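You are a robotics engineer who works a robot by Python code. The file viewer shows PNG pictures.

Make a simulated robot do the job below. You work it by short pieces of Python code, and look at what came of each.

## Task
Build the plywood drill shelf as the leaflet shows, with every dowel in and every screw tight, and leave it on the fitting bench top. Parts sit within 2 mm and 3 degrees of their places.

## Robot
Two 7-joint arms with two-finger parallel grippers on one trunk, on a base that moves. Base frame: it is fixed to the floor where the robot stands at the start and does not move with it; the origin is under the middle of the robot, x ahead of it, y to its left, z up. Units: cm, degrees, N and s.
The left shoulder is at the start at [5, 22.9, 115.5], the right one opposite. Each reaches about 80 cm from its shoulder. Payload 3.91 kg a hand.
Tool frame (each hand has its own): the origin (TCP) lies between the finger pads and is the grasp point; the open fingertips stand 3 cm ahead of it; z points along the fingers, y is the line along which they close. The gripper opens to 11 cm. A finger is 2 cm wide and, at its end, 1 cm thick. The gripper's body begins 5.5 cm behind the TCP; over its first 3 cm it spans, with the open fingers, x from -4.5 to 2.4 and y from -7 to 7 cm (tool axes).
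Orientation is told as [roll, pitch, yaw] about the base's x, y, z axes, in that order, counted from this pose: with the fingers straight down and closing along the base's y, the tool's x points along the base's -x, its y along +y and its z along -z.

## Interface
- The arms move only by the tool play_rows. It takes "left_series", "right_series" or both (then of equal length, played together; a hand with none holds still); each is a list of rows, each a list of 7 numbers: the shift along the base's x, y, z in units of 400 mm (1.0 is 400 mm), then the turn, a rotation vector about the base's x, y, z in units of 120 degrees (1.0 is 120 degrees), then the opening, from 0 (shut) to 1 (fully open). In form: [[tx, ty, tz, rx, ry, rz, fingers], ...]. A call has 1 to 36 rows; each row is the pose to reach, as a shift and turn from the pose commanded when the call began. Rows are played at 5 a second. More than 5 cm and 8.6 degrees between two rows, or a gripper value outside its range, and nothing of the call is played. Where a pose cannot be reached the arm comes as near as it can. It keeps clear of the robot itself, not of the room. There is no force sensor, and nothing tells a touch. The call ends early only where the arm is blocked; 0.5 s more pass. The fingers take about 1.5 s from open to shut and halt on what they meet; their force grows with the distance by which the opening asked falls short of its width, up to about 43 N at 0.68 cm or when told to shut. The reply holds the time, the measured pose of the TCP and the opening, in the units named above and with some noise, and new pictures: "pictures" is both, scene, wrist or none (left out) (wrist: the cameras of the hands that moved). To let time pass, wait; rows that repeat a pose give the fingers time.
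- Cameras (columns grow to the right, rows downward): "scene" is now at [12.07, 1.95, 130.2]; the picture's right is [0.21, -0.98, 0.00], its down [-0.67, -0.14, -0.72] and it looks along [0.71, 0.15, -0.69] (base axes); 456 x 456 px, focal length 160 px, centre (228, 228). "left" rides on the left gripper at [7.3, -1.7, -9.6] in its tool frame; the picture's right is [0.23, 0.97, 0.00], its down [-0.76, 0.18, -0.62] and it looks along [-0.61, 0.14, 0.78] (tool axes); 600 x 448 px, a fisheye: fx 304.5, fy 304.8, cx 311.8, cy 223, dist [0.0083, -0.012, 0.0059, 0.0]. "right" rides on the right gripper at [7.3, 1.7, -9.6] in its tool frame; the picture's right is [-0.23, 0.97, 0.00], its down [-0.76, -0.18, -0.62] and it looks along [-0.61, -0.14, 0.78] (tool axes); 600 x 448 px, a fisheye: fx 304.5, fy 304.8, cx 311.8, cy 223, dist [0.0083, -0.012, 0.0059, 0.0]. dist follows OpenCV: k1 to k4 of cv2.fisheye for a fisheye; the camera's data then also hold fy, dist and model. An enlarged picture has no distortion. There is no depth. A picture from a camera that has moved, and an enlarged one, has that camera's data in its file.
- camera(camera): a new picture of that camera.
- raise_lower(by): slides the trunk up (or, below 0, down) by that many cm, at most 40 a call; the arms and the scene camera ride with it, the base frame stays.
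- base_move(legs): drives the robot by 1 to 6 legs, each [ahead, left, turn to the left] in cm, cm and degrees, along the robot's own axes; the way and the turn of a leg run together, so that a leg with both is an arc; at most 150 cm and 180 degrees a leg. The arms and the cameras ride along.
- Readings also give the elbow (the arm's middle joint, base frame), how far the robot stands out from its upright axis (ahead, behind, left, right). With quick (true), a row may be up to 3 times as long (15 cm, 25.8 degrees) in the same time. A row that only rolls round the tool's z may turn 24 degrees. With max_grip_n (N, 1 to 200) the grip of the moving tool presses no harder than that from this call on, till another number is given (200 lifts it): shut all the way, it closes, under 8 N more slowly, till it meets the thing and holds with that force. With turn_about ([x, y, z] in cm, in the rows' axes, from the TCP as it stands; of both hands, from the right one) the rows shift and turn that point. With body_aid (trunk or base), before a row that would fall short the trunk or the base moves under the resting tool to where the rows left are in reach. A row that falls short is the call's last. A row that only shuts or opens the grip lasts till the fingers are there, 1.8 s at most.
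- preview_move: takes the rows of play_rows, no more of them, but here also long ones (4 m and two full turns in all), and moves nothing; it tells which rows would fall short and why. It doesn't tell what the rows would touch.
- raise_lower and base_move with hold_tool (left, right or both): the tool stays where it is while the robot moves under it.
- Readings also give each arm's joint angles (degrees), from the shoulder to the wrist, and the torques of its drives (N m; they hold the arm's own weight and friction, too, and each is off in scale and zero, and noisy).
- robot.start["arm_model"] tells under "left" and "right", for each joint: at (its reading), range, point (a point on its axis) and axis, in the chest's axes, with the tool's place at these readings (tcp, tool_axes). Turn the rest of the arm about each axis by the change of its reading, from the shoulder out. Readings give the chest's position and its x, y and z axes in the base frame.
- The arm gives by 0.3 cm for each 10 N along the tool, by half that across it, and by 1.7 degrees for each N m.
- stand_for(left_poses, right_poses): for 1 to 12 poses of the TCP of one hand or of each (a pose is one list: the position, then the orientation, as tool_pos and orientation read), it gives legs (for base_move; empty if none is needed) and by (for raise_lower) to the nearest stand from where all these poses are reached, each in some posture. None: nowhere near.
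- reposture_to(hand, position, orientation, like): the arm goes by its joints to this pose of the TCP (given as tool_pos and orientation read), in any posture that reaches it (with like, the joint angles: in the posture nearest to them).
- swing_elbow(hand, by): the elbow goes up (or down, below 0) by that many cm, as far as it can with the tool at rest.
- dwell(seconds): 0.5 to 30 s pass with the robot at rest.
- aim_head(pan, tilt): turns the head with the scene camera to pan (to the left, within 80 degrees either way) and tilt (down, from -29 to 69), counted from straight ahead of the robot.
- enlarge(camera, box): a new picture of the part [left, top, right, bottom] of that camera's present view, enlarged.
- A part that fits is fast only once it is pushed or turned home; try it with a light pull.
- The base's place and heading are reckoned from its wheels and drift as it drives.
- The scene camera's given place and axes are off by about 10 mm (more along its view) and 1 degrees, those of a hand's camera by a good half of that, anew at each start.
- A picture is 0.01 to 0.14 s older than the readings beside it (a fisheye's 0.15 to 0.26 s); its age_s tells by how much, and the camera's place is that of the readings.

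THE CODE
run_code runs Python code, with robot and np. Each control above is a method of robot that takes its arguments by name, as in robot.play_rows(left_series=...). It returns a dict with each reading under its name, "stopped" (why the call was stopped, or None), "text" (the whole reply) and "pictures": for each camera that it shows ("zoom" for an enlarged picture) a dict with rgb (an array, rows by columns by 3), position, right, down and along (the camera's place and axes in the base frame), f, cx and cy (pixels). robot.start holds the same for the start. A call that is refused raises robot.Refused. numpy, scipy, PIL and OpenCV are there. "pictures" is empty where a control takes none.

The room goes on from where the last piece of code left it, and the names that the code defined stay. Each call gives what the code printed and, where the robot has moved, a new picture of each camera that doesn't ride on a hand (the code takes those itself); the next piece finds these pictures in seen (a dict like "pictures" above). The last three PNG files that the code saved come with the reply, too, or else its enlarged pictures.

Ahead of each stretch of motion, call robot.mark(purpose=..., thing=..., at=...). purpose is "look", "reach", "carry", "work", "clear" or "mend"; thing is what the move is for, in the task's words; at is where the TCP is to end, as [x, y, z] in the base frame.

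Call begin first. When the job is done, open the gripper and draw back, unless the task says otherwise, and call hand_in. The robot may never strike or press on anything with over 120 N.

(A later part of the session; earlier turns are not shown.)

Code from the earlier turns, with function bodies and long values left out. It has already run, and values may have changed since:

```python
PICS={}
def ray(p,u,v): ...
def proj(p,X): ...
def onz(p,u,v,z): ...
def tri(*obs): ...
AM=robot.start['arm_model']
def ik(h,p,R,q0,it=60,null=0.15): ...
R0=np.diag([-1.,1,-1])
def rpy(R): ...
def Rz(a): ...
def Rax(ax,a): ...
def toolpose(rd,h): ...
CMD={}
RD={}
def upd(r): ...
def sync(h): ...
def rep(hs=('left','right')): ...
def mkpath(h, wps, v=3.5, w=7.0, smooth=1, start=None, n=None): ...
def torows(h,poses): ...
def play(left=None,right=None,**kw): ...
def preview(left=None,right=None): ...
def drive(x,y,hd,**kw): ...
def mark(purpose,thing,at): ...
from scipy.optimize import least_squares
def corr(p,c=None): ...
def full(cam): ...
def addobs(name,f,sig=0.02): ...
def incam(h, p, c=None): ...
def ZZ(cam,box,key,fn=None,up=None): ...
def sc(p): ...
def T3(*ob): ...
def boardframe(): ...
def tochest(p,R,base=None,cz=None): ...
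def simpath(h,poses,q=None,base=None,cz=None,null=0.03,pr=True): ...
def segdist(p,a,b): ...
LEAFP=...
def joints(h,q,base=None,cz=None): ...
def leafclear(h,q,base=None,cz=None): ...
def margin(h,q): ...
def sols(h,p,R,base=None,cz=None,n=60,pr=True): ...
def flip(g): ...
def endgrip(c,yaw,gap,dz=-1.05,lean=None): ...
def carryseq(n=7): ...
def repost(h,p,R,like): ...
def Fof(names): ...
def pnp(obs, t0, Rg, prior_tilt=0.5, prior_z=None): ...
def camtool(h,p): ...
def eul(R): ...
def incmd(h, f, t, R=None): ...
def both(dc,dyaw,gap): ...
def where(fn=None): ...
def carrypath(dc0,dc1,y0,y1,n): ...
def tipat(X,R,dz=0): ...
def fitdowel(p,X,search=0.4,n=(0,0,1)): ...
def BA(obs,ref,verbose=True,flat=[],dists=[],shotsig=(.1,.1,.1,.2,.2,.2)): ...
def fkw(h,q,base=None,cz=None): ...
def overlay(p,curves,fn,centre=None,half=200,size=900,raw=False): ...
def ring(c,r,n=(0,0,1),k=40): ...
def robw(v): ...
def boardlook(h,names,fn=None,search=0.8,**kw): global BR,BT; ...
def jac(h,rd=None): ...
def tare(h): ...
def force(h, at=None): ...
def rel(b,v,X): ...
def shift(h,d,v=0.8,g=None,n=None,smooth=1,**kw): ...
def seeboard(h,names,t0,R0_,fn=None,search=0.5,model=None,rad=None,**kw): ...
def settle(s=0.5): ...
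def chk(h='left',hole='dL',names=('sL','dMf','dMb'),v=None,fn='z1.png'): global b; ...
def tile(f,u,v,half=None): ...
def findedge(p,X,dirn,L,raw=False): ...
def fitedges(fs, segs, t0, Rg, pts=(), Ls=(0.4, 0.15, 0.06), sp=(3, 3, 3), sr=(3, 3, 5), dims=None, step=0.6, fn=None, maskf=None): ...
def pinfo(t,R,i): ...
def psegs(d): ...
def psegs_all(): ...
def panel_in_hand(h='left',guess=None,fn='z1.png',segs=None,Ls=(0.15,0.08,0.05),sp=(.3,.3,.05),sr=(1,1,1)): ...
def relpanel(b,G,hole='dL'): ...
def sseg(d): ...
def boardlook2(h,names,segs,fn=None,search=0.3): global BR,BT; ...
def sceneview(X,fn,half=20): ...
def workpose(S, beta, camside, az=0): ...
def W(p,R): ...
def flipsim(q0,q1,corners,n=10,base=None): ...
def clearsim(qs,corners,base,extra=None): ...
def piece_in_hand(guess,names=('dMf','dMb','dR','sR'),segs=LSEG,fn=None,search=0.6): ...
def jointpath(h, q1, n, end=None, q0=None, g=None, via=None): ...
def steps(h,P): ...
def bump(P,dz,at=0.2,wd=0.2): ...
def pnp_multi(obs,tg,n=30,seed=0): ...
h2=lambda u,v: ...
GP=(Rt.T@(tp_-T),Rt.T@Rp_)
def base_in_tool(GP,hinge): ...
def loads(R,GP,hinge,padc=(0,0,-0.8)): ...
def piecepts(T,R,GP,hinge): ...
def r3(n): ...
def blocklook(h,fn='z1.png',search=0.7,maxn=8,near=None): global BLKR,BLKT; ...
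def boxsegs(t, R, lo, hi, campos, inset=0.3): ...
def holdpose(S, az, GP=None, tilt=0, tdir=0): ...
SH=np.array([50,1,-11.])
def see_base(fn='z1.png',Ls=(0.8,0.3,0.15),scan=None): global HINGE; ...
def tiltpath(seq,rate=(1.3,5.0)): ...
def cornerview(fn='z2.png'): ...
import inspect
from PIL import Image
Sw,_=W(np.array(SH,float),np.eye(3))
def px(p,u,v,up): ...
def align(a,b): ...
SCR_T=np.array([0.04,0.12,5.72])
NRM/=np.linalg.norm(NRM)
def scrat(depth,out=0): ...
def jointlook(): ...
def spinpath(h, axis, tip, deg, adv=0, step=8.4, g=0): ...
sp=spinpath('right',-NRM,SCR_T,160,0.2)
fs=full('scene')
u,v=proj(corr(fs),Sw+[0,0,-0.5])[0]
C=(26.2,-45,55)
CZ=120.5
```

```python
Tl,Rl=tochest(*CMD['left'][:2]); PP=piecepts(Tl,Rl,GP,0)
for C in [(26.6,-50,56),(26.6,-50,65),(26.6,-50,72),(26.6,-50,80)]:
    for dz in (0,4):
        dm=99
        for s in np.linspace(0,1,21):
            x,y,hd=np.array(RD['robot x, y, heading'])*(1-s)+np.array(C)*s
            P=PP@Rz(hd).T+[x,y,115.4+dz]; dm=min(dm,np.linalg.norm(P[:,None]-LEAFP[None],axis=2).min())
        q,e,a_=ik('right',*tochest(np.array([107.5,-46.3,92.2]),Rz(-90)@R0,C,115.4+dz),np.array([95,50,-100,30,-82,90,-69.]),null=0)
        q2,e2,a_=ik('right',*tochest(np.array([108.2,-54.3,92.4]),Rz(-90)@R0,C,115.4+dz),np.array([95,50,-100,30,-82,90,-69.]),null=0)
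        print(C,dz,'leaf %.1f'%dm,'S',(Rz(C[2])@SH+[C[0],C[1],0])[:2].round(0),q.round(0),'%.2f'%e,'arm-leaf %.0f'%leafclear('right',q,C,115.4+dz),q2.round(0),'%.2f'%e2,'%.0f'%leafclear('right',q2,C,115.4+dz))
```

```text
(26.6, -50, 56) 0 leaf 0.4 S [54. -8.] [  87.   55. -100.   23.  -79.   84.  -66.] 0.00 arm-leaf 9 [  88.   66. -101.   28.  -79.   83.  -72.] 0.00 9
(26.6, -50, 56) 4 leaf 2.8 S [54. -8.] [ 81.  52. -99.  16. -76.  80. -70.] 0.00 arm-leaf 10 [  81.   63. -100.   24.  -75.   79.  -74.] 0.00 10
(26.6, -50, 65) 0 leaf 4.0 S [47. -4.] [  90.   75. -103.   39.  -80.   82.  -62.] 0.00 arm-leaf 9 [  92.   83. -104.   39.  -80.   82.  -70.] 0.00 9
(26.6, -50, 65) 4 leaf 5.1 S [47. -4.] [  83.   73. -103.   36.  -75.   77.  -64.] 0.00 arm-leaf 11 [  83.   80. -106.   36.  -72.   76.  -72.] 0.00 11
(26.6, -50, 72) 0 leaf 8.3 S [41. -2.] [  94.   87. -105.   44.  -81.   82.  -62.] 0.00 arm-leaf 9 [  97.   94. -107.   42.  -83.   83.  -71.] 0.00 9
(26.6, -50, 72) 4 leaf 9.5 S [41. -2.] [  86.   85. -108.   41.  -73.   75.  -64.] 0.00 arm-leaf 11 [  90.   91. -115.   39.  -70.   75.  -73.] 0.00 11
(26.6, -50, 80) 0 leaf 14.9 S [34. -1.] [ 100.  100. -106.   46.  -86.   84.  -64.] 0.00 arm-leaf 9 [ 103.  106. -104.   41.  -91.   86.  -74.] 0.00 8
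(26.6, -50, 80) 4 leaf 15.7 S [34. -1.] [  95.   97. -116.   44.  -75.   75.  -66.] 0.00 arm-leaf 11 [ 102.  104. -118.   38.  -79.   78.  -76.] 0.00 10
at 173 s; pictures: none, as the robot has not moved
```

```python
C=(26.2,-47.5,62); CZ=120.4
pc,Rc_=tochest(np.array([102,-48,110.]),Rz(-180)@R0,C,CZ); print(pc)
pw,Rw=W(pc,Rc_); print(pw,rpy(Rw))
p0,Rn,_=CMD['right']
mid=W(np.array([50,-25,0.]),np.eye(3))[0]
pr=mkpath('right',[(p0+NRM*0.3,None,0,0.3),(None,None,0.2),(p0+NRM*5,None,0.25,2.0),(mid,Rz(35)@Rw,0.4),(pw,Rw,0.5)],v=4.2,w=8)
print(len(pr)); _=simpath('right',pr[::2]); print(preview(right=pr))
```

```text
[ 35.144 -67.162 -10.4  ]
[ 93.292  -3.701 104.97 ] [  0.   0. 174.]
25
right [ 45.3  46.7 108.6] [ 120.    7. -112.   73.  -57.   80.  148.] e 0.00 0.0 elbow [ 56.  18. 130.]
right [ 45.4  46.7 109.1] [ 118.    7. -109.   73.  -60.   82.  149.] e 0.00 0.0 elbow [ 57.  18. 129.]
right [ 45.5  46.5 112.8] [ 120.    7. -105.   69.  -59.   87.  148.] e 0.00 0.0 elbow [ 57.  17. 130.]
right [ 50.   43.5 113.8] [ 120.   16. -103.   75.  -61.   91.  133.] e 0.00 0.0 elbow [ 60.  14. 130.]
right [ 55.2  39.9 114.3] [ 119.   25. -101.   79.  -65.   95.  114.] e 0.00 0.0 elbow [ 64.  11. 129.]
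right [ 60.5  36.4 114.8] [118.  34. -99.  82. -67.  99.  93.] e 0.00 0.0 elbow [ 66.   7. 128.]
right [ 65.8  32.8 115.3] [118.  41. -98.  82. -71. 103.  71.] e 0.00 0.0 elbow [ 68.   4. 127.]
right [ 70.6  26.8 113.8] [117.  53. -97.  87. -74. 105.  68.] e 0.00 0.0 elbow [ 69.  -2. 124.]
right [ 75.4  20.4 112. ] [114.  64. -94.  90. -79. 108.  65.] e 0.00 0.0 elbow [ 70.  -8. 121.]
right [ 80.2  14.  110.1] [109.  74. -89.  89. -85. 110.  61.] e 0.00 0.0 elbow [ 69. -12. 119.]
right [ 84.9   7.6 108.2] [103.  81. -83.  84. -90. 110.  54.] e 0.00 0.0 elbow [ 69. -16. 117.]
right [ 89.7   1.1 106.4] [ 96.  85. -78.  74. -95. 108.  45.] e 0.00 0.0 elbow [ 68. -17. 116.]
right [ 93.3  -3.7 105. ] [ 92.  85. -74.  62. -98. 106.  38.] e 0.00 0.0 elbow [ 68. -17. 116.]
every row is in reach
at 173 s; pictures: scene
```

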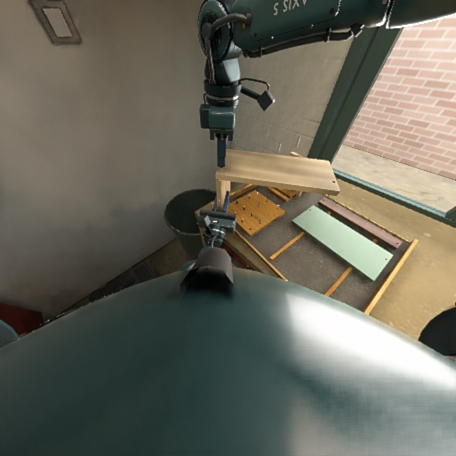

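```python
pc,Rc_=tochest(np.array([102,-48,110.]),Rz(-135)@R0,C,CZ); pw,Rw=W(pc,Rc_)
pr=mkpath('right',[(p0+NRM*0.3,None,0,0.3),(None,None,0.22),(None,None,0.26),(p0+NRM*5,None,0.3,2.0),(mid,Rz(-45)@Rw,0.4),(pw,Rw,0.5)],v=4.2,w=8)
print(len(pr)); print(preview(right=pr))
mark('clear','screw',pw)
play(right=pr); settle(); rep()
fs=full('scene'); u,v=proj(corr(fs),Sw+[0,0,-0.5])[0]; c=ZZ('scene',[u-18,v-16,u+18,v+20],'s1','z3.png',2)
```

```text
24
every row is in reach
t 179.0 stopped None base [17.96, 4.72, 56.0] chest z 115.41
left [45.64 47.43 93.13] [-177.6, 70.0, 46.6] w 1.46 err [-0.05  0.1   0.14] [-0.08  0.14 -0.03] 
    q [11.9, 9.2, -47.2, 94.3, -101.2, -37.4, -72.9] elbow [3.01, 29.96, 85.26]
right [ 93.38  -3.75 104.93] [0.2, -0.1, -141.2] w 5.39 err [ 0.09 -0.05 -0.04] [-0.22 -0.05 -0.2 ] 
    q [135.2, 84.7, -123.7, 62.4, -92.2, 102.0, -6.4] elbow [67.62, -17.64, 117.72]
at 179 s; pictures: scene, z3.png
```

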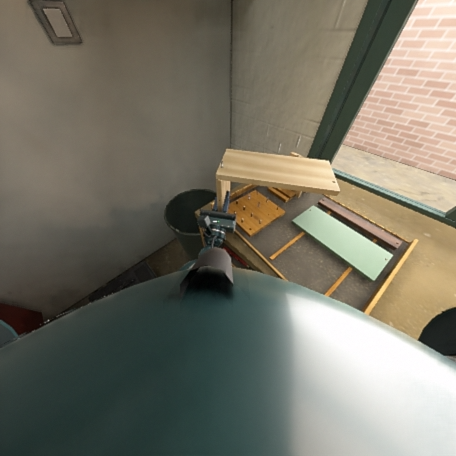

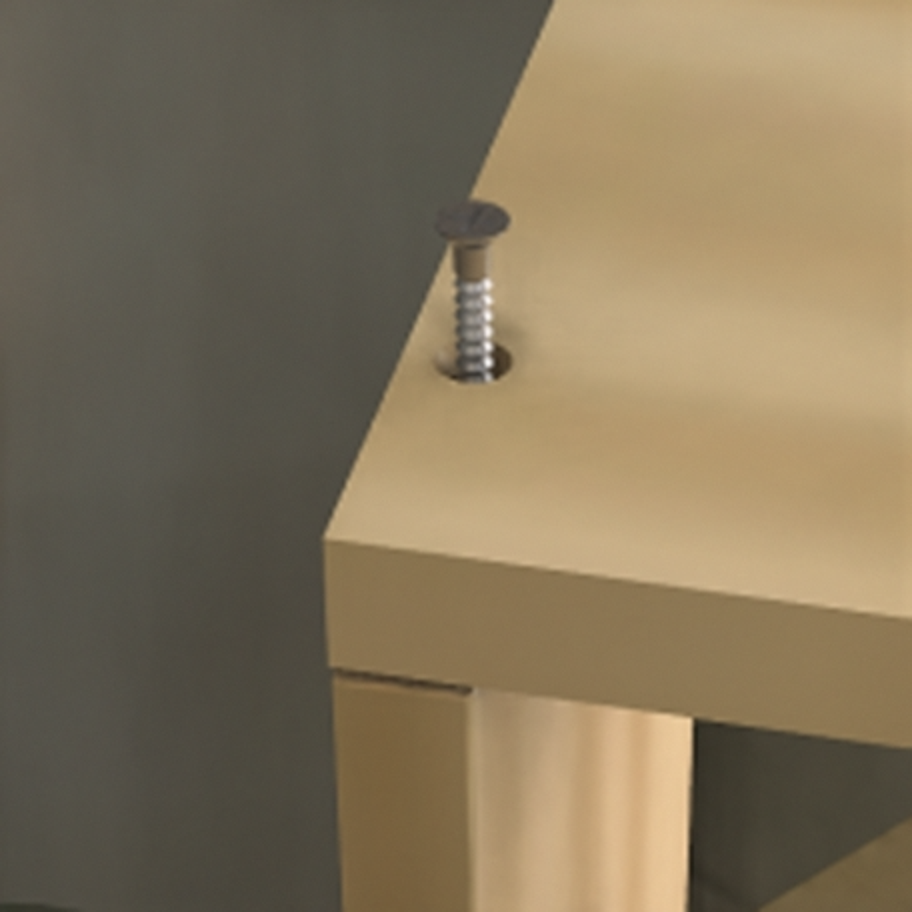

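```python
LC=tochest(*CMD['left'][:2])
mark('reach','screwdriver',[102,-48,110])
upd(robot.raise_lower(by=5)); sync('left'); sync('right')
r=drive(*C); print(r['stopped']); settle(); rep()
fs=full('scene'); Sw,_=W(np.array(SH,float),np.eye(3)); u,v=proj(corr(fs),Sw+[0,0,-0.5])[0]; c=ZZ('scene',[u-18,v-16,u+18,v+20],'s1','z3.png',2)
fr=full('right'); Image.fromarray(fr['rgb']).resize((1200,896),Image.LANCZOS).save('z1.png')
```

```text
None
t 184.3 stopped None base [26.4, -46.33, 62.3] chest z 120.4
left [49.19 -0.82 98.03] [-177.6, 69.9, 52.8] w 1.46 err [0.02 0.07 0.08] [0. 0. 0.] 
    q [12.1, 9.3, -47.5, 94.2, -101.0, -37.6, -72.9] elbow [8.78, -22.52, 90.57]
right [102.18 -46.37 109.93] [0.2, -0.1, -134.9] w 5.39 err [-0.1  -0.08 -0.14] [0. 0. 0.] 
    q [135.4, 84.6, -123.8, 62.3, -92.1, 102.0, -6.4] elbow [77.95, -63.23, 122.84]
at 184 s; pictures: scene, z3.png, z1.png
```

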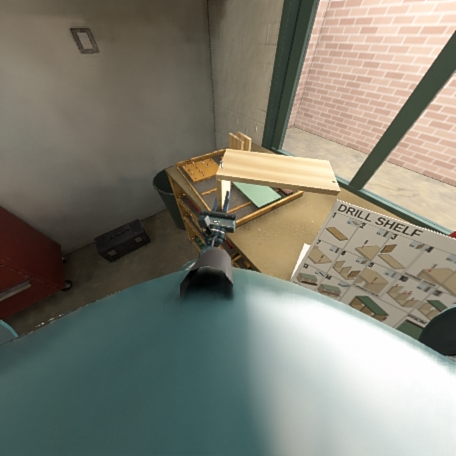

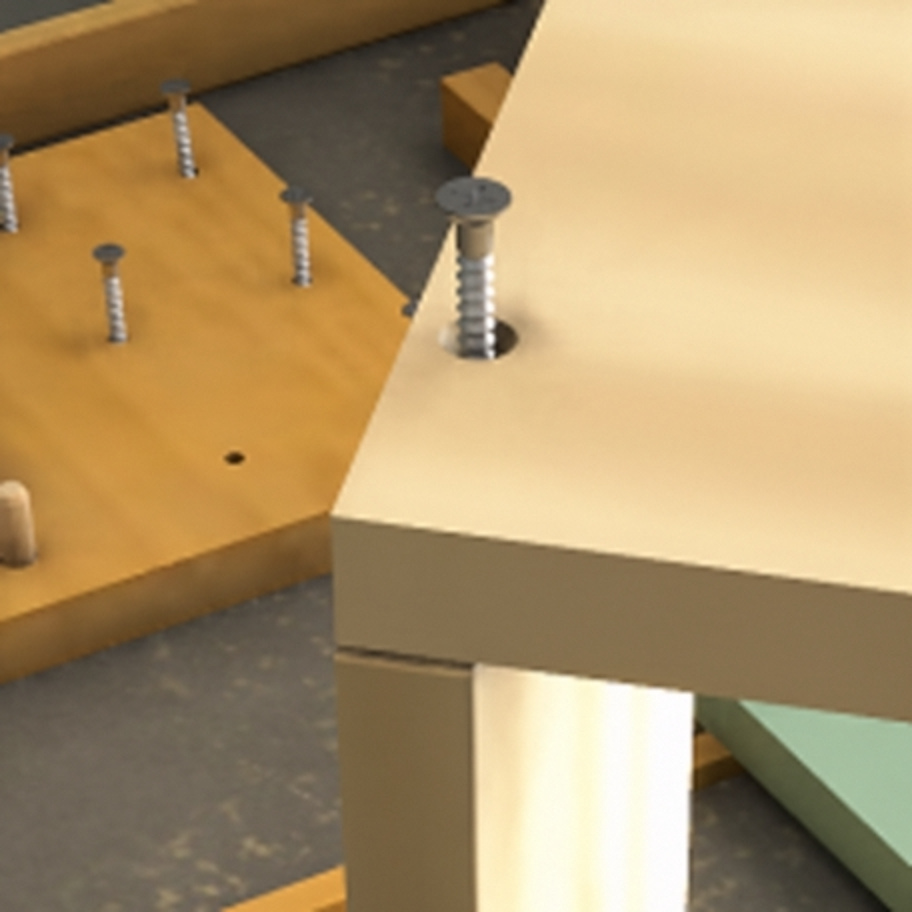

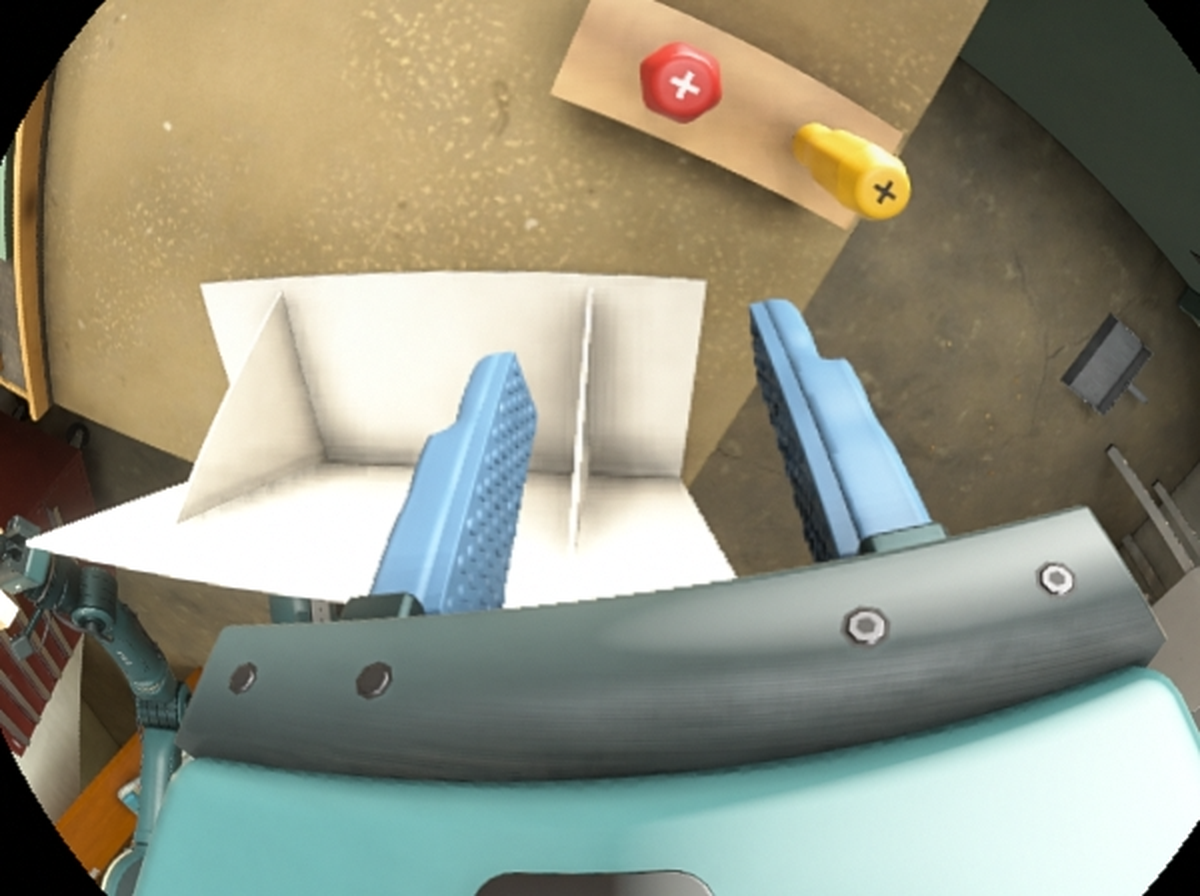

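```python
a=ZZ('right',[300,0,470,130],'sd','z1.png',1.8)
b=ZZ('scene',[290,195,456,361],'lf','z2.png',2.4)
print([k for k in PICS.keys()])
```

```text
['L0a', 'L0b', 'R0a', 'S0a', 'S0b', 'S0c', 'S0d', 'S0e', 'L0c', 'R0b', 'R0c', 'L0d', 'tmp', 'L0e', 'L0f', 'R0f', 'Lf1', 'Lf2', 'Rf1', 'Rf2', 'S1', 'S1rack', 'L1', 'R1', 'S1a', 'S1b', 'R1a', 'S1c', 'L1a', 'L2', 'R2', 'L3', 'R3', 'wleft', 'wright', 'S2', 'w', 'a', 'b', 'Lf3', 'c', 'd', 'P1', 'sv', 'M1', 'M2', 'r1', 'r2', 's1', 'sd', 'lf']
at 184 s; pictures: z1.png, z2.png
```

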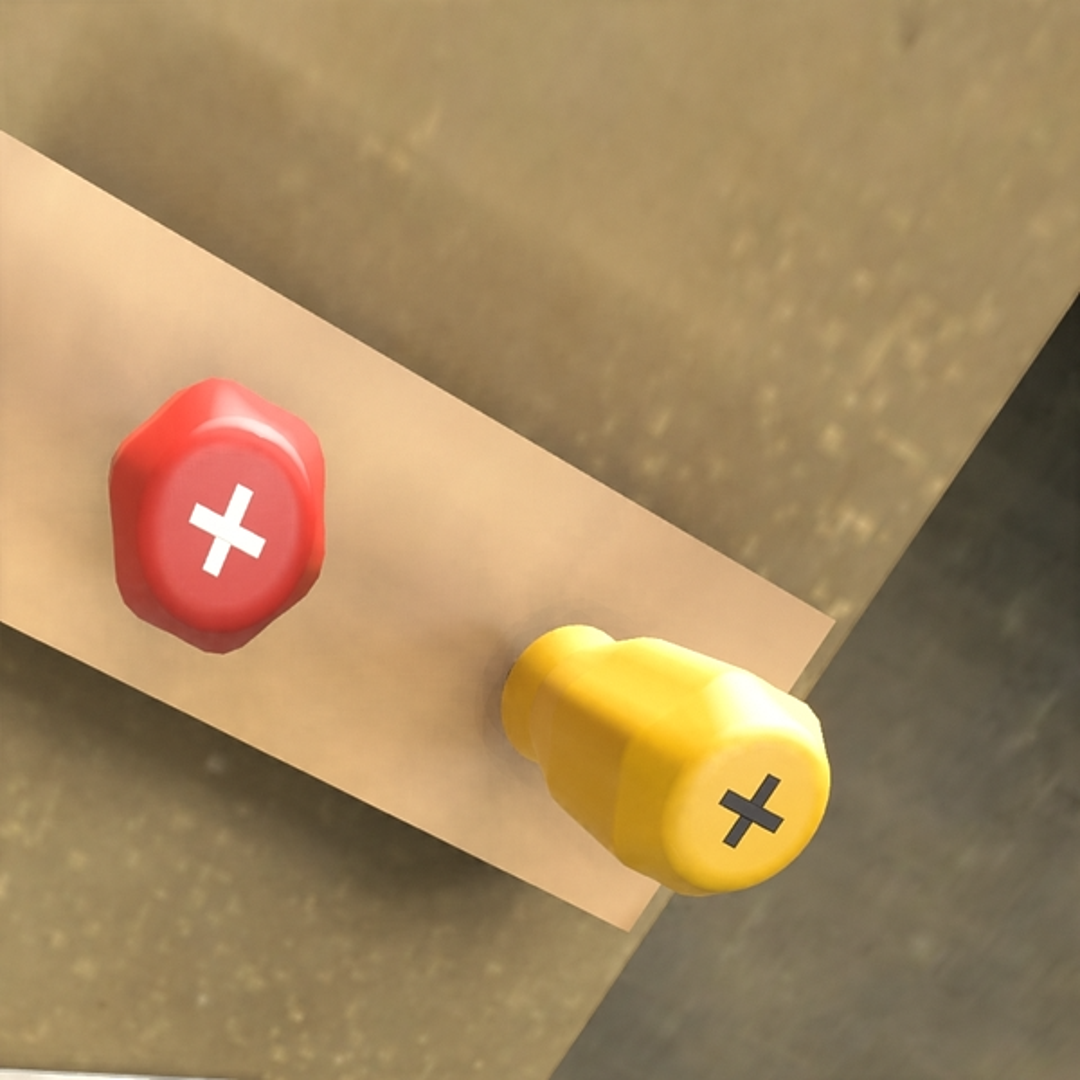

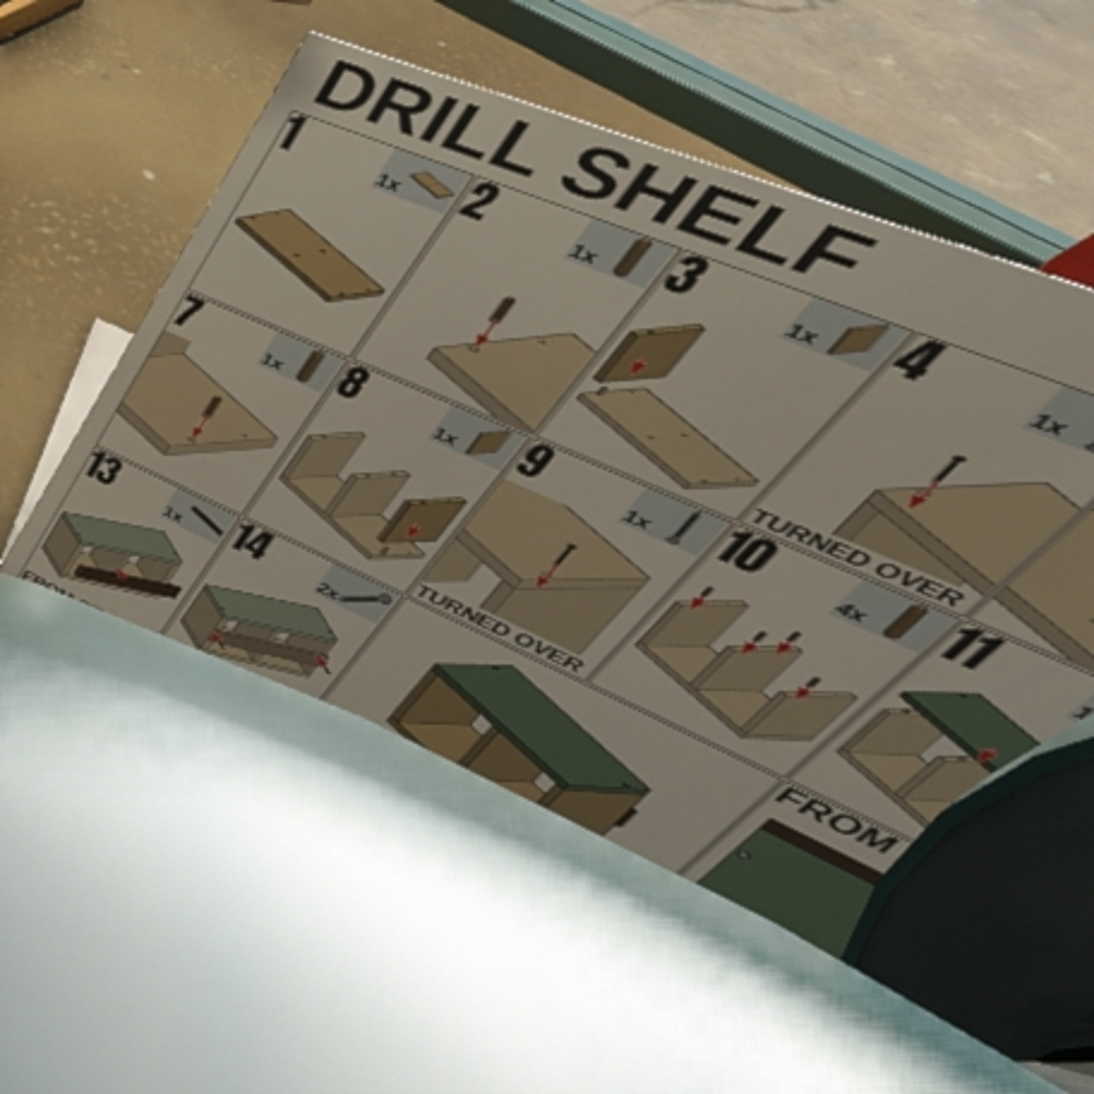

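```python
out=[]
for k,p in PICS.items():
    if k in('sd','lf') or 'cam' not in p: continue
    X=np.array([107.8,-50,90]); 
    if (X-np.array(p['position']))@np.array(p['along'])<=0: continue
    u,v=proj(corr(p),X)[0]
    if 0<u<p['rgb'].shape[1] and 0<v<p['rgb'].shape[0]: print(k,p['cam'],round(u),round(v),round(p['f']),np.round(p['position'])); out.append(k)
p=PICS['S1rack']; Image.fromarray(p['rgb']).resize((1000,int(1000*p['rgb'].shape[0]/p['rgb'].shape[1])),Image.BICUBIC).save('z1.png')
```

```text
S0d scene 241 97 337 [ 12.   2. 130.]
S0e scene 146 237 1212 [ 12.   2. 130.]
R0c right 333 555 432 [ 28.  -0. 122.]
S1rack scene 256 160 846 [ 31.   4. 130.]
R1 right 117 338 304 [ 47.   4. 121.]
wleft left 474 350 304 [54. -0. 99.]
wright right 532 359 304 [82.  1. 99.]
S2 scene 160 196 160 [ 29.  -7. 131.]
at 184 s; pictures: z1.png
```

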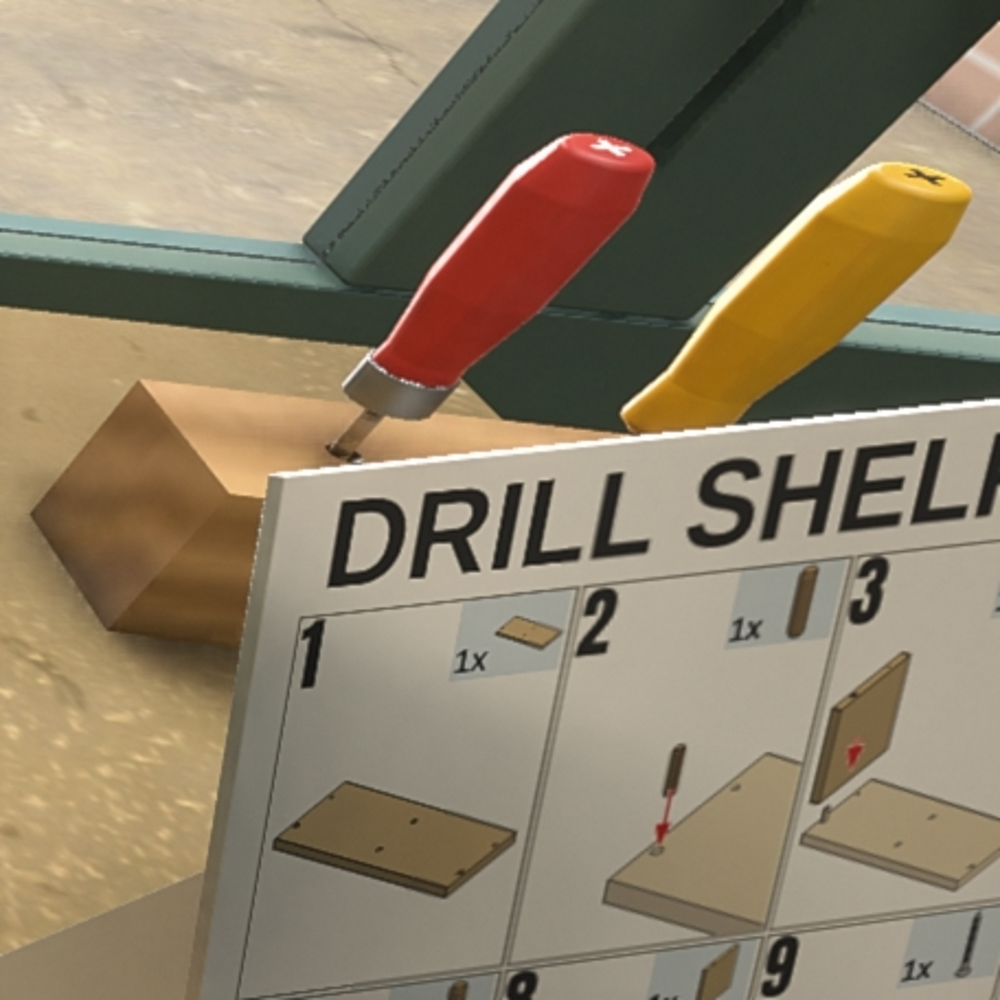

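```python
a=PICS['sd']; s=PICS['S1rack']; up=1000/s['rgb'].shape[1]
X,e=tri(px(a,228,530,1.8),px(s,611,148,up)); print('red top',X,e)
Y,e=tri(px(a,752,811,1.8),px(s,925,176,up)); print('yel top',Y,e)
for z in (97.6,):
    r_=onz(*px(a,228,530,1.8),z); y_=onz(*px(a,752,811,1.8),z); print(z,r_,y_,np.linalg.norm(r_-y_))
V=np.array([onz(*px(a,u,v,1.8),95.8) for u,v in [(217,378),(322,447),(322,570),(220,653),(122,590),(110,470)]]); c_=V.mean(0); print(c_,np.linalg.norm(V-c_,axis=1),np.degrees(np.arctan2(*(V-c_)[:,[1,0]].T)))
print('cross',[np.degrees(np.arctan2(*(onz(*px(a,*p1,1.8),97.6)-onz(*px(a,*p2,1.8),97.6))[[1,0]])) for p1,p2 in [((245,487),(210,573)),((262,549),(192,511))]])
print('rack',[onz(*px(a,u,v,1.8),85) for u,v in [(835,622),(630,932),(0,130),(0,622)]])
# profile of the red handle in the side view
def onaxis(p,u,v,up,X):
    o,d=ray(*px(p,u,v,up)); t=((X[:2]-o[:2])@d[:2])/(d[:2]@d[:2]); P=o+d*t; return P[2],np.cross(d[:2]/np.linalg.norm(d[:2]),(P-X)[:2])
Xs=onz(*px(s,611,148,up),97.6)
for nm,(u,v) in dict(hole=(345,450),collarL=(343,386),collarR=(428,418),collartopL=(369,355),collartopR=(457,388),bodyL=(428,272),bodyR=(530,322),upL=(518,170),upR=(641,208),topL=(565,135),topR=(655,160)).items(): print(nm,np.round(onaxis(s,u,v,up,Xs),2))
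print(corr(a)['position'])
```

```text
red top [107.653 -45.517  97.48 ] [0.796, 0.796]
yel top [109.079 -54.149  97.206] [0.765, 0.765]
97.6 [108.062 -44.813  97.6  ] [109.388 -53.183  97.6  ] 8.474109819352757
[108.048 -44.86   95.8  ] [1.577 1.583 1.61  1.604 1.556 1.631] [  37.012  -25.803  -78.477 -143.052  153.953  101.523]
cross [np.float64(9.696368351915641), np.float64(-81.2472622670434)]
rack [array([113.435, -58.101,  85.   ]), array([106.585, -59.213,  85.   ]), array([110.479, -39.392,  85.   ]), array([104.005, -43.235,  85.   ])]
hole [85.14 -0.34]
collarL [87.29  0.99]
collarR [87.37 -1.45]
collartopL [88.66  1.04]
collartopR [88.71 -1.45]
bodyL [92.05  1.38]
bodyR [91.66 -1.63]
upL [96.1   1.43]
upR [96.18 -1.64]
topL [97.56  1.12]
topR [97.66 -1.04]
[108.372 -42.185 119.361]
at 184 s; pictures: none, as the robot has not moved
```

```python
RS=Rz(-81.5)@R0
pr=mkpath('right',[([107.5,-45,105],RS,0.5),([108.05,-44.85,102.5],RS,0.5,1.5)],v=3,w=8)
_=simpath('right',pr[::3]+mkpath('right',[([108.05,-44.85,92.2],RS)],start=pr[-1],n=3)); print(preview(right=pr+mkpath('right',[([108.05,-44.85,92.2],RS)],start=pr[-1],n=3)))
mark('reach','screwdriver',[108.05,-44.85,92.2])
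play(right=pr); settle(); rep(('right',))
fr=full('right'); u,v=proj(corr(fr),[108.05,-44.85,93])[0]; print(u,v)
b=ZZ('right',[u-60,v-60,u+60,v+60],'sd2','z1.png',1.8)
```

```text
right [102.6 -46.2 109.7] [113.  84. -99.  61. -95. 103. -11.] e 0.00 0.0 elbow [ 78. -63. 122.]
right [104.8 -45.7 107.6] [101.  80. -90.  52. -95. 100. -38.] e 0.00 0.0 elbow [ 79. -60. 122.]
right [107.  -45.1 105.5] [ 95.  75. -87.  40. -95.  96. -66.] e 0.00 0.0 elbow [ 80. -57. 121.]
right [108.  -44.8 102.5] [ 90.  71. -86.  34. -93.  92. -74.] e 0.00 0.0 elbow [ 80. -55. 120.]
right [108.  -44.9  99.9] [ 85.  71. -84.  33. -92.  89. -74.] e 0.00 0.0 elbow [ 80. -55. 119.]
right [108.  -44.9  94.8] [ 76.  69. -82.  30. -88.  83. -76.] e 0.00 0.0 elbow [ 80. -55. 117.]
right [108.  -44.8  92.2] [ 71.  67. -81.  27. -86.  80. -77.] e 0.00 0.0 elbow [ 80. -54. 116.]
every row is in reach
t 187.3 stopped None base [26.4, -46.34, 62.3] chest z 120.4
right [108.12 -45.08 102.59] [-0.1, 0.0, -81.7] w 5.39 err [ 0.07 -0.23  0.09] [-0.01  0.1  -0.2 ] 
    q [107.1, 69.9, -122.6, 32.7, -72.8, 86.3, -75.4] elbow [79.89, -54.77, 122.87]
316.3378703384556 130.1334992300974
at 187 s; pictures: scene, z1.png
```

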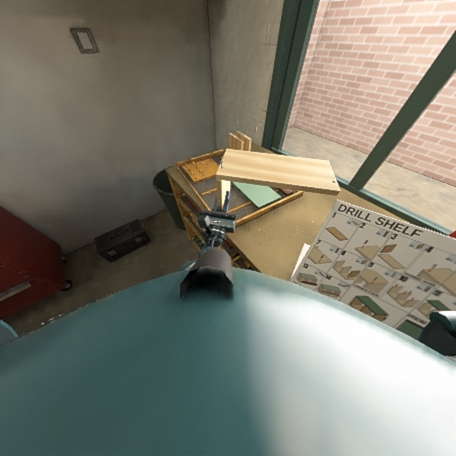

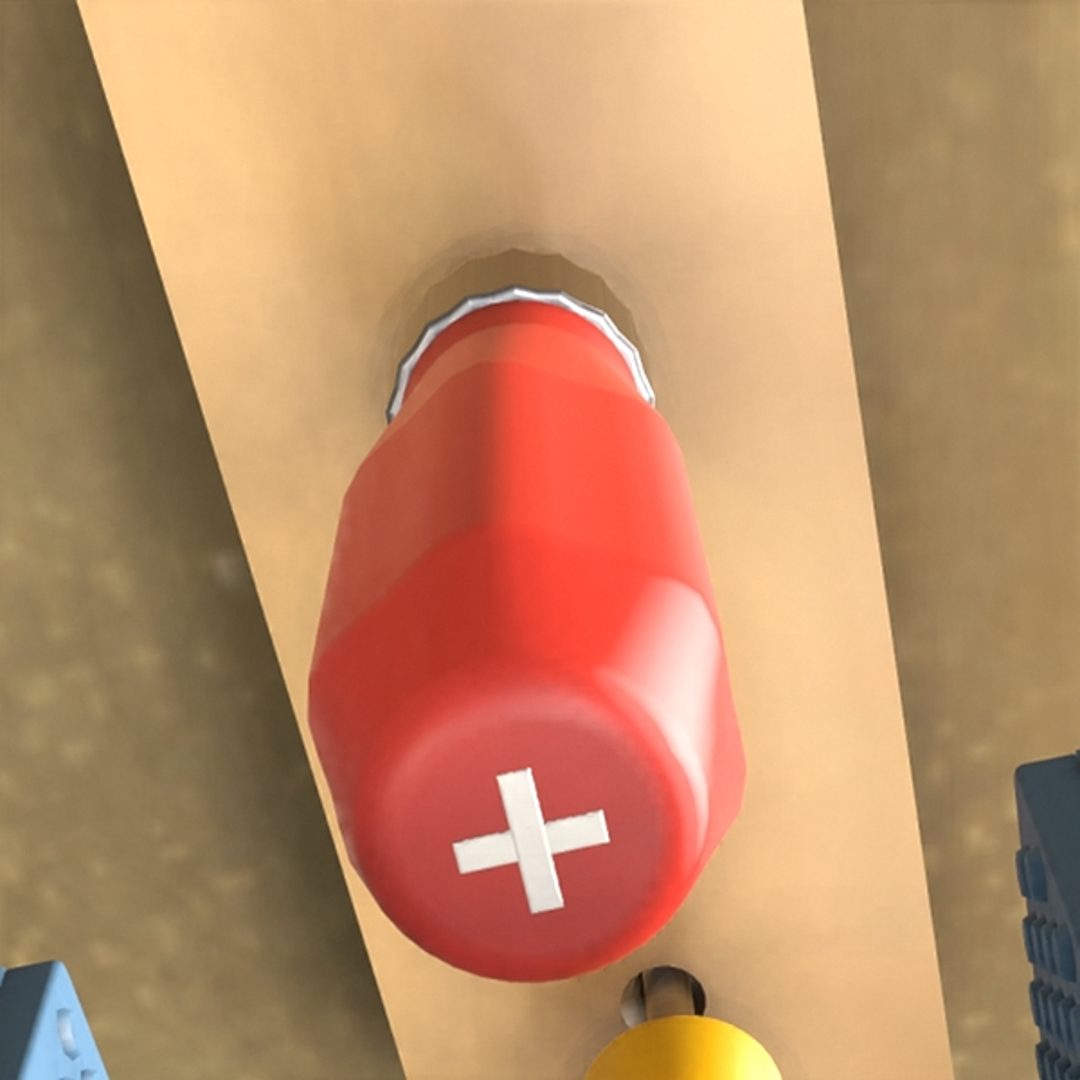

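```python
b=PICS['sd2']
X,e=tri(px(a,228,530,1.8),px(b,531,841,1.8)); print('red top',X,e)
T,Rt=camtool('right',b); print('in tool',Rt.T@(X-T))
def circ3(p,uvs,up,z):
    P=np.array([onz(*px(p,u,v,up),z) for u,v in uvs]); s=least_squares(lambda x:np.linalg.norm(P[:,:2]-x[:2],axis=1)-x[2],[*P[:,:2].mean(0),1]); return s.x
for dz in (-0.2,0,0.2):
    z=X[2]-8.9+dz; c_=circ3(b,[(386,412),(398,365),(425,327),(468,297),(516,285),(564,291),(607,313),(639,352),(654,398)],1.8,z); print('collar top',z,c_,Rt.T@([c_[0],c_[1],z]-T))
print('yellow hole',[circ3(b,[(621,1003),(632,978),(662,965),(693,976),(706,1000)],1.8,z) for z in (84.5,85,85.5)])
print('cross',[np.degrees(np.arctan2(*(onz(*px(b,*p1,1.8),X[2])-onz(*px(b,*p2,1.8),X[2]))[[1,0]])) for p1,p2 in [((514,771),(548,910)),((607,826),(456,858))]])
# rack edges in both views
for p,pts in ((a,[(835,622),(0,130),(630,932),(0,622)]),(b,[(78,0),(408,1078),(804,0),(952,1078)])): print([onz(*px(p,u,v,1.8),85)[:2].round(2) for u,v in pts])
```

```text
red top [108.023 -44.824  97.494] [0.037, 0.037]
in tool [ 0.218 -0.08   4.793]
collar top 88.39390142840284 [107.887 -45.072   1.288] [-0.02  -0.216 13.893]
collar top 88.59390142840284 [107.892 -45.009   1.277] [ 0.042 -0.203 13.693]
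collar top 88.79390142840285 [107.896 -44.946   1.266] [ 0.104 -0.189 13.493]
yellow hole [array([109.129, -53.712,   0.549]), array([109.116, -53.418,   0.539]), array([109.104, -53.125,   0.529])]
cross [np.float64(98.8456777010125), np.float64(9.155383667078517)]
[array([113.44, -58.1 ]), array([110.48, -39.39]), array([106.58, -59.21]), array([104.01, -43.23])]
[array([103.73, -41.72]), array([105.77, -54.32]), array([110.85, -42.23]), array([112.82, -54.79])]
at 187 s; pictures: none, as the robot has not moved
```

```python
TOP=incmd('right',b,X); ax=CMD['right'][1]@np.array([-0.17,-0.10,8.9]); Rg=align(CMD['right'][1][:,2],ax)@Rz(0.5)@CMD['right'][1]
pg=TOP+Rg[:,2]*5.42
RACK=dict(stand=list(RD['robot x, y, heading']),top=X.copy(),pg=pg.copy(),Rg=Rg.copy(),pics=(a,b))
tare('right')
pr=mkpath('right',[(pg-Rg[:,2]*8.5,Rg,0.45,1.0),(pg-Rg[:,2]*1.2,Rg,0.38,2.2),(pg,Rg,0.36,0.7)])
play(right=pr); settle(); rep(('right',)); print(force('right'))
fr=full('right'); Image.fromarray(fr['rgb']).resize((1200,896),Image.LANCZOS).save('z1.png')
```

```text
t 189.9 stopped None base [26.4, -46.34, 62.3] chest z 120.4
right [107.85 -45.03  92.28] [-0.7, -1.0, -81.1] w 3.92 err [-0.04 -0.27 -0.01] [ 0.08  0.06 -0.11] 
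    q [85.8, 65.9, -118.7, 26.7, -61.9, 75.4, -79.1] elbow [79.94, -52.69, 118.45]
[ 0.301 -3.457  2.341]
at 190 s; pictures: scene, z1.png
```

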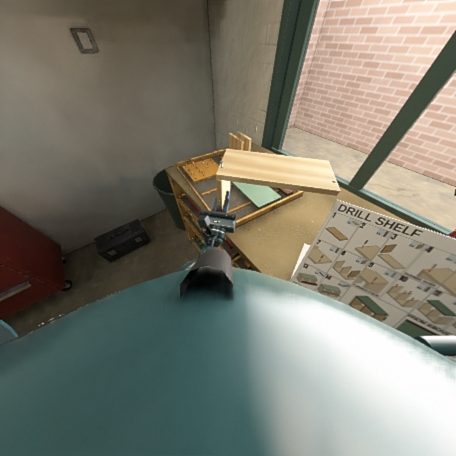

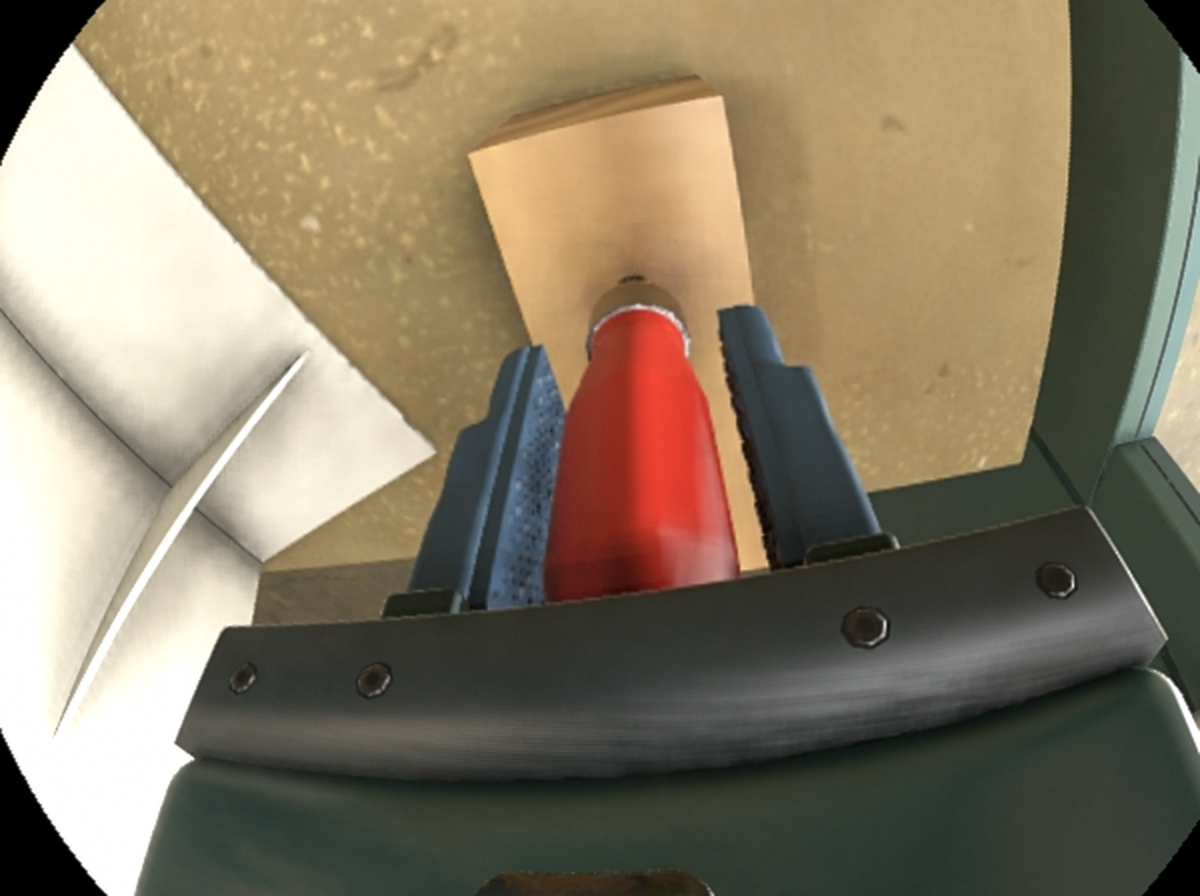

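```python
c=ZZ('right',[268,110,368,210],'sd3','z1.png',1.8)
```

```text
at 190 s; pictures: z1.png
```

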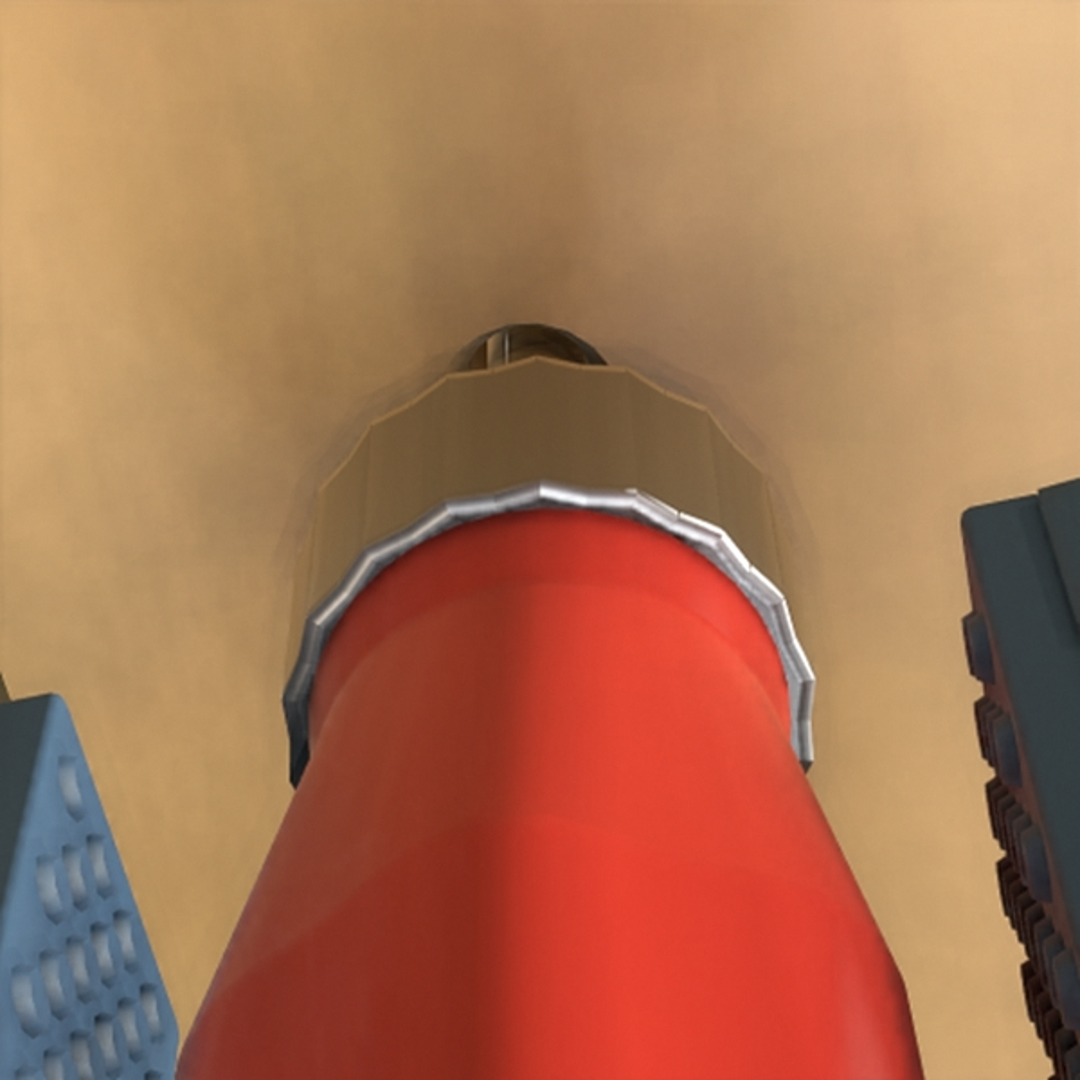

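```python
cb=[(386,412),(398,365),(425,327),(468,297),(516,285),(564,291),(607,313),(639,352),(654,398)]; cc=[(283,703),(308,618),(365,550),(447,500),(540,482),(635,490),(720,530),(783,598),(817,683)]
P=np.array([tri(px(b,*p,1.8),px(c,*q,1.8))[0] for p,q in zip(cb,cc)]); print(P[:,2].round(2))
T,Rt=camtool('right',c)
for z in (88.4,88.6,88.8,P[:,2].mean()):
    k=circ3(c,cc,1.8,z); kb=circ3(b,cb,1.8,z); print(z,k,kb,Rt.T@([k[0],k[1],z]-T))
print('top in tool',Rt.T@(X-T))
```

```text
[88.61 88.49 88.42 88.46 88.51 88.45 88.48 88.5  88.66]
88.4 [107.984 -45.109   1.303] [107.887 -45.07    1.288] [-0.156  0.     3.821]
88.6 [107.989 -44.991   1.283] [107.892 -45.007   1.277] [-0.043  0.021  3.619]
88.8 [107.993 -44.874   1.263] [107.897 -44.944   1.266] [0.069 0.041 3.416]
88.51042882222868 [107.987 -45.044   1.292] [107.89  -45.035   1.282] [-0.094  0.012  3.709]
top in tool [-0.033 -0.038 -5.277]
at 190 s; pictures: none, as the robot has not moved
```

```python
pg2=pg+Rg@np.array([-0.06,0,0.13])
play(right=[[pg2,Rg,0.3],[pg2,Rg,0.0],[pg2,Rg,0.0],[pg2,Rg,0.0]]); settle(); rep(('right',))
c2=ZZ('right',[268,110,368,210],'sd4','z2.png',1.2); RACK['grip']=(pg2.copy(),Rg.copy(),toolpose(RD,'right'),full('right'),c2)
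mark('carry','screwdriver',pg2+[0,0,10])
play(right=mkpath('right',[(pg2-Rg[:,2]*2,Rg,0,1.0),(pg2-Rg[:,2]*9.5,Rg,0,2.2)])); settle(); rep(('right',))
c3=ZZ('right',[268,100,368,200],'sd5','z1.png',1.8); RACK['above']=(list(CMD['right']),full('right'),c3)
Image.fromarray(RACK['above'][1]['rgb']).resize((1200,896),Image.LANCZOS).save('z3.png')
```

```text
t 191.5 stopped None base [26.4, -46.34, 62.3] chest z 120.4
right [107.94 -44.99  92.33] [-0.9, -1.1, -81.1] w 2.68 err [ 0.04 -0.17  0.17] [-0.05  0.24 -0.11] 
    q [85.1, 65.5, -118.5, 25.7, -61.4, 75.4, -79.7] elbow [79.96, -52.53, 118.33]
t 193.9 stopped None base [26.4, -46.34, 62.3] chest z 120.4
right [107.94 -44.93 101.56] [-0.7, -1.0, -81.1] w 2.68 err [-0.04 -0.31 -0.1 ] [ 0.08  0.06 -0.11] 
    q [103.3, 69.0, -119.3, 31.4, -73.9, 86.4, -76.0] elbow [79.99, -54.52, 122.48]
at 194 s; pictures: scene, z2.png, z1.png, z3.png
```

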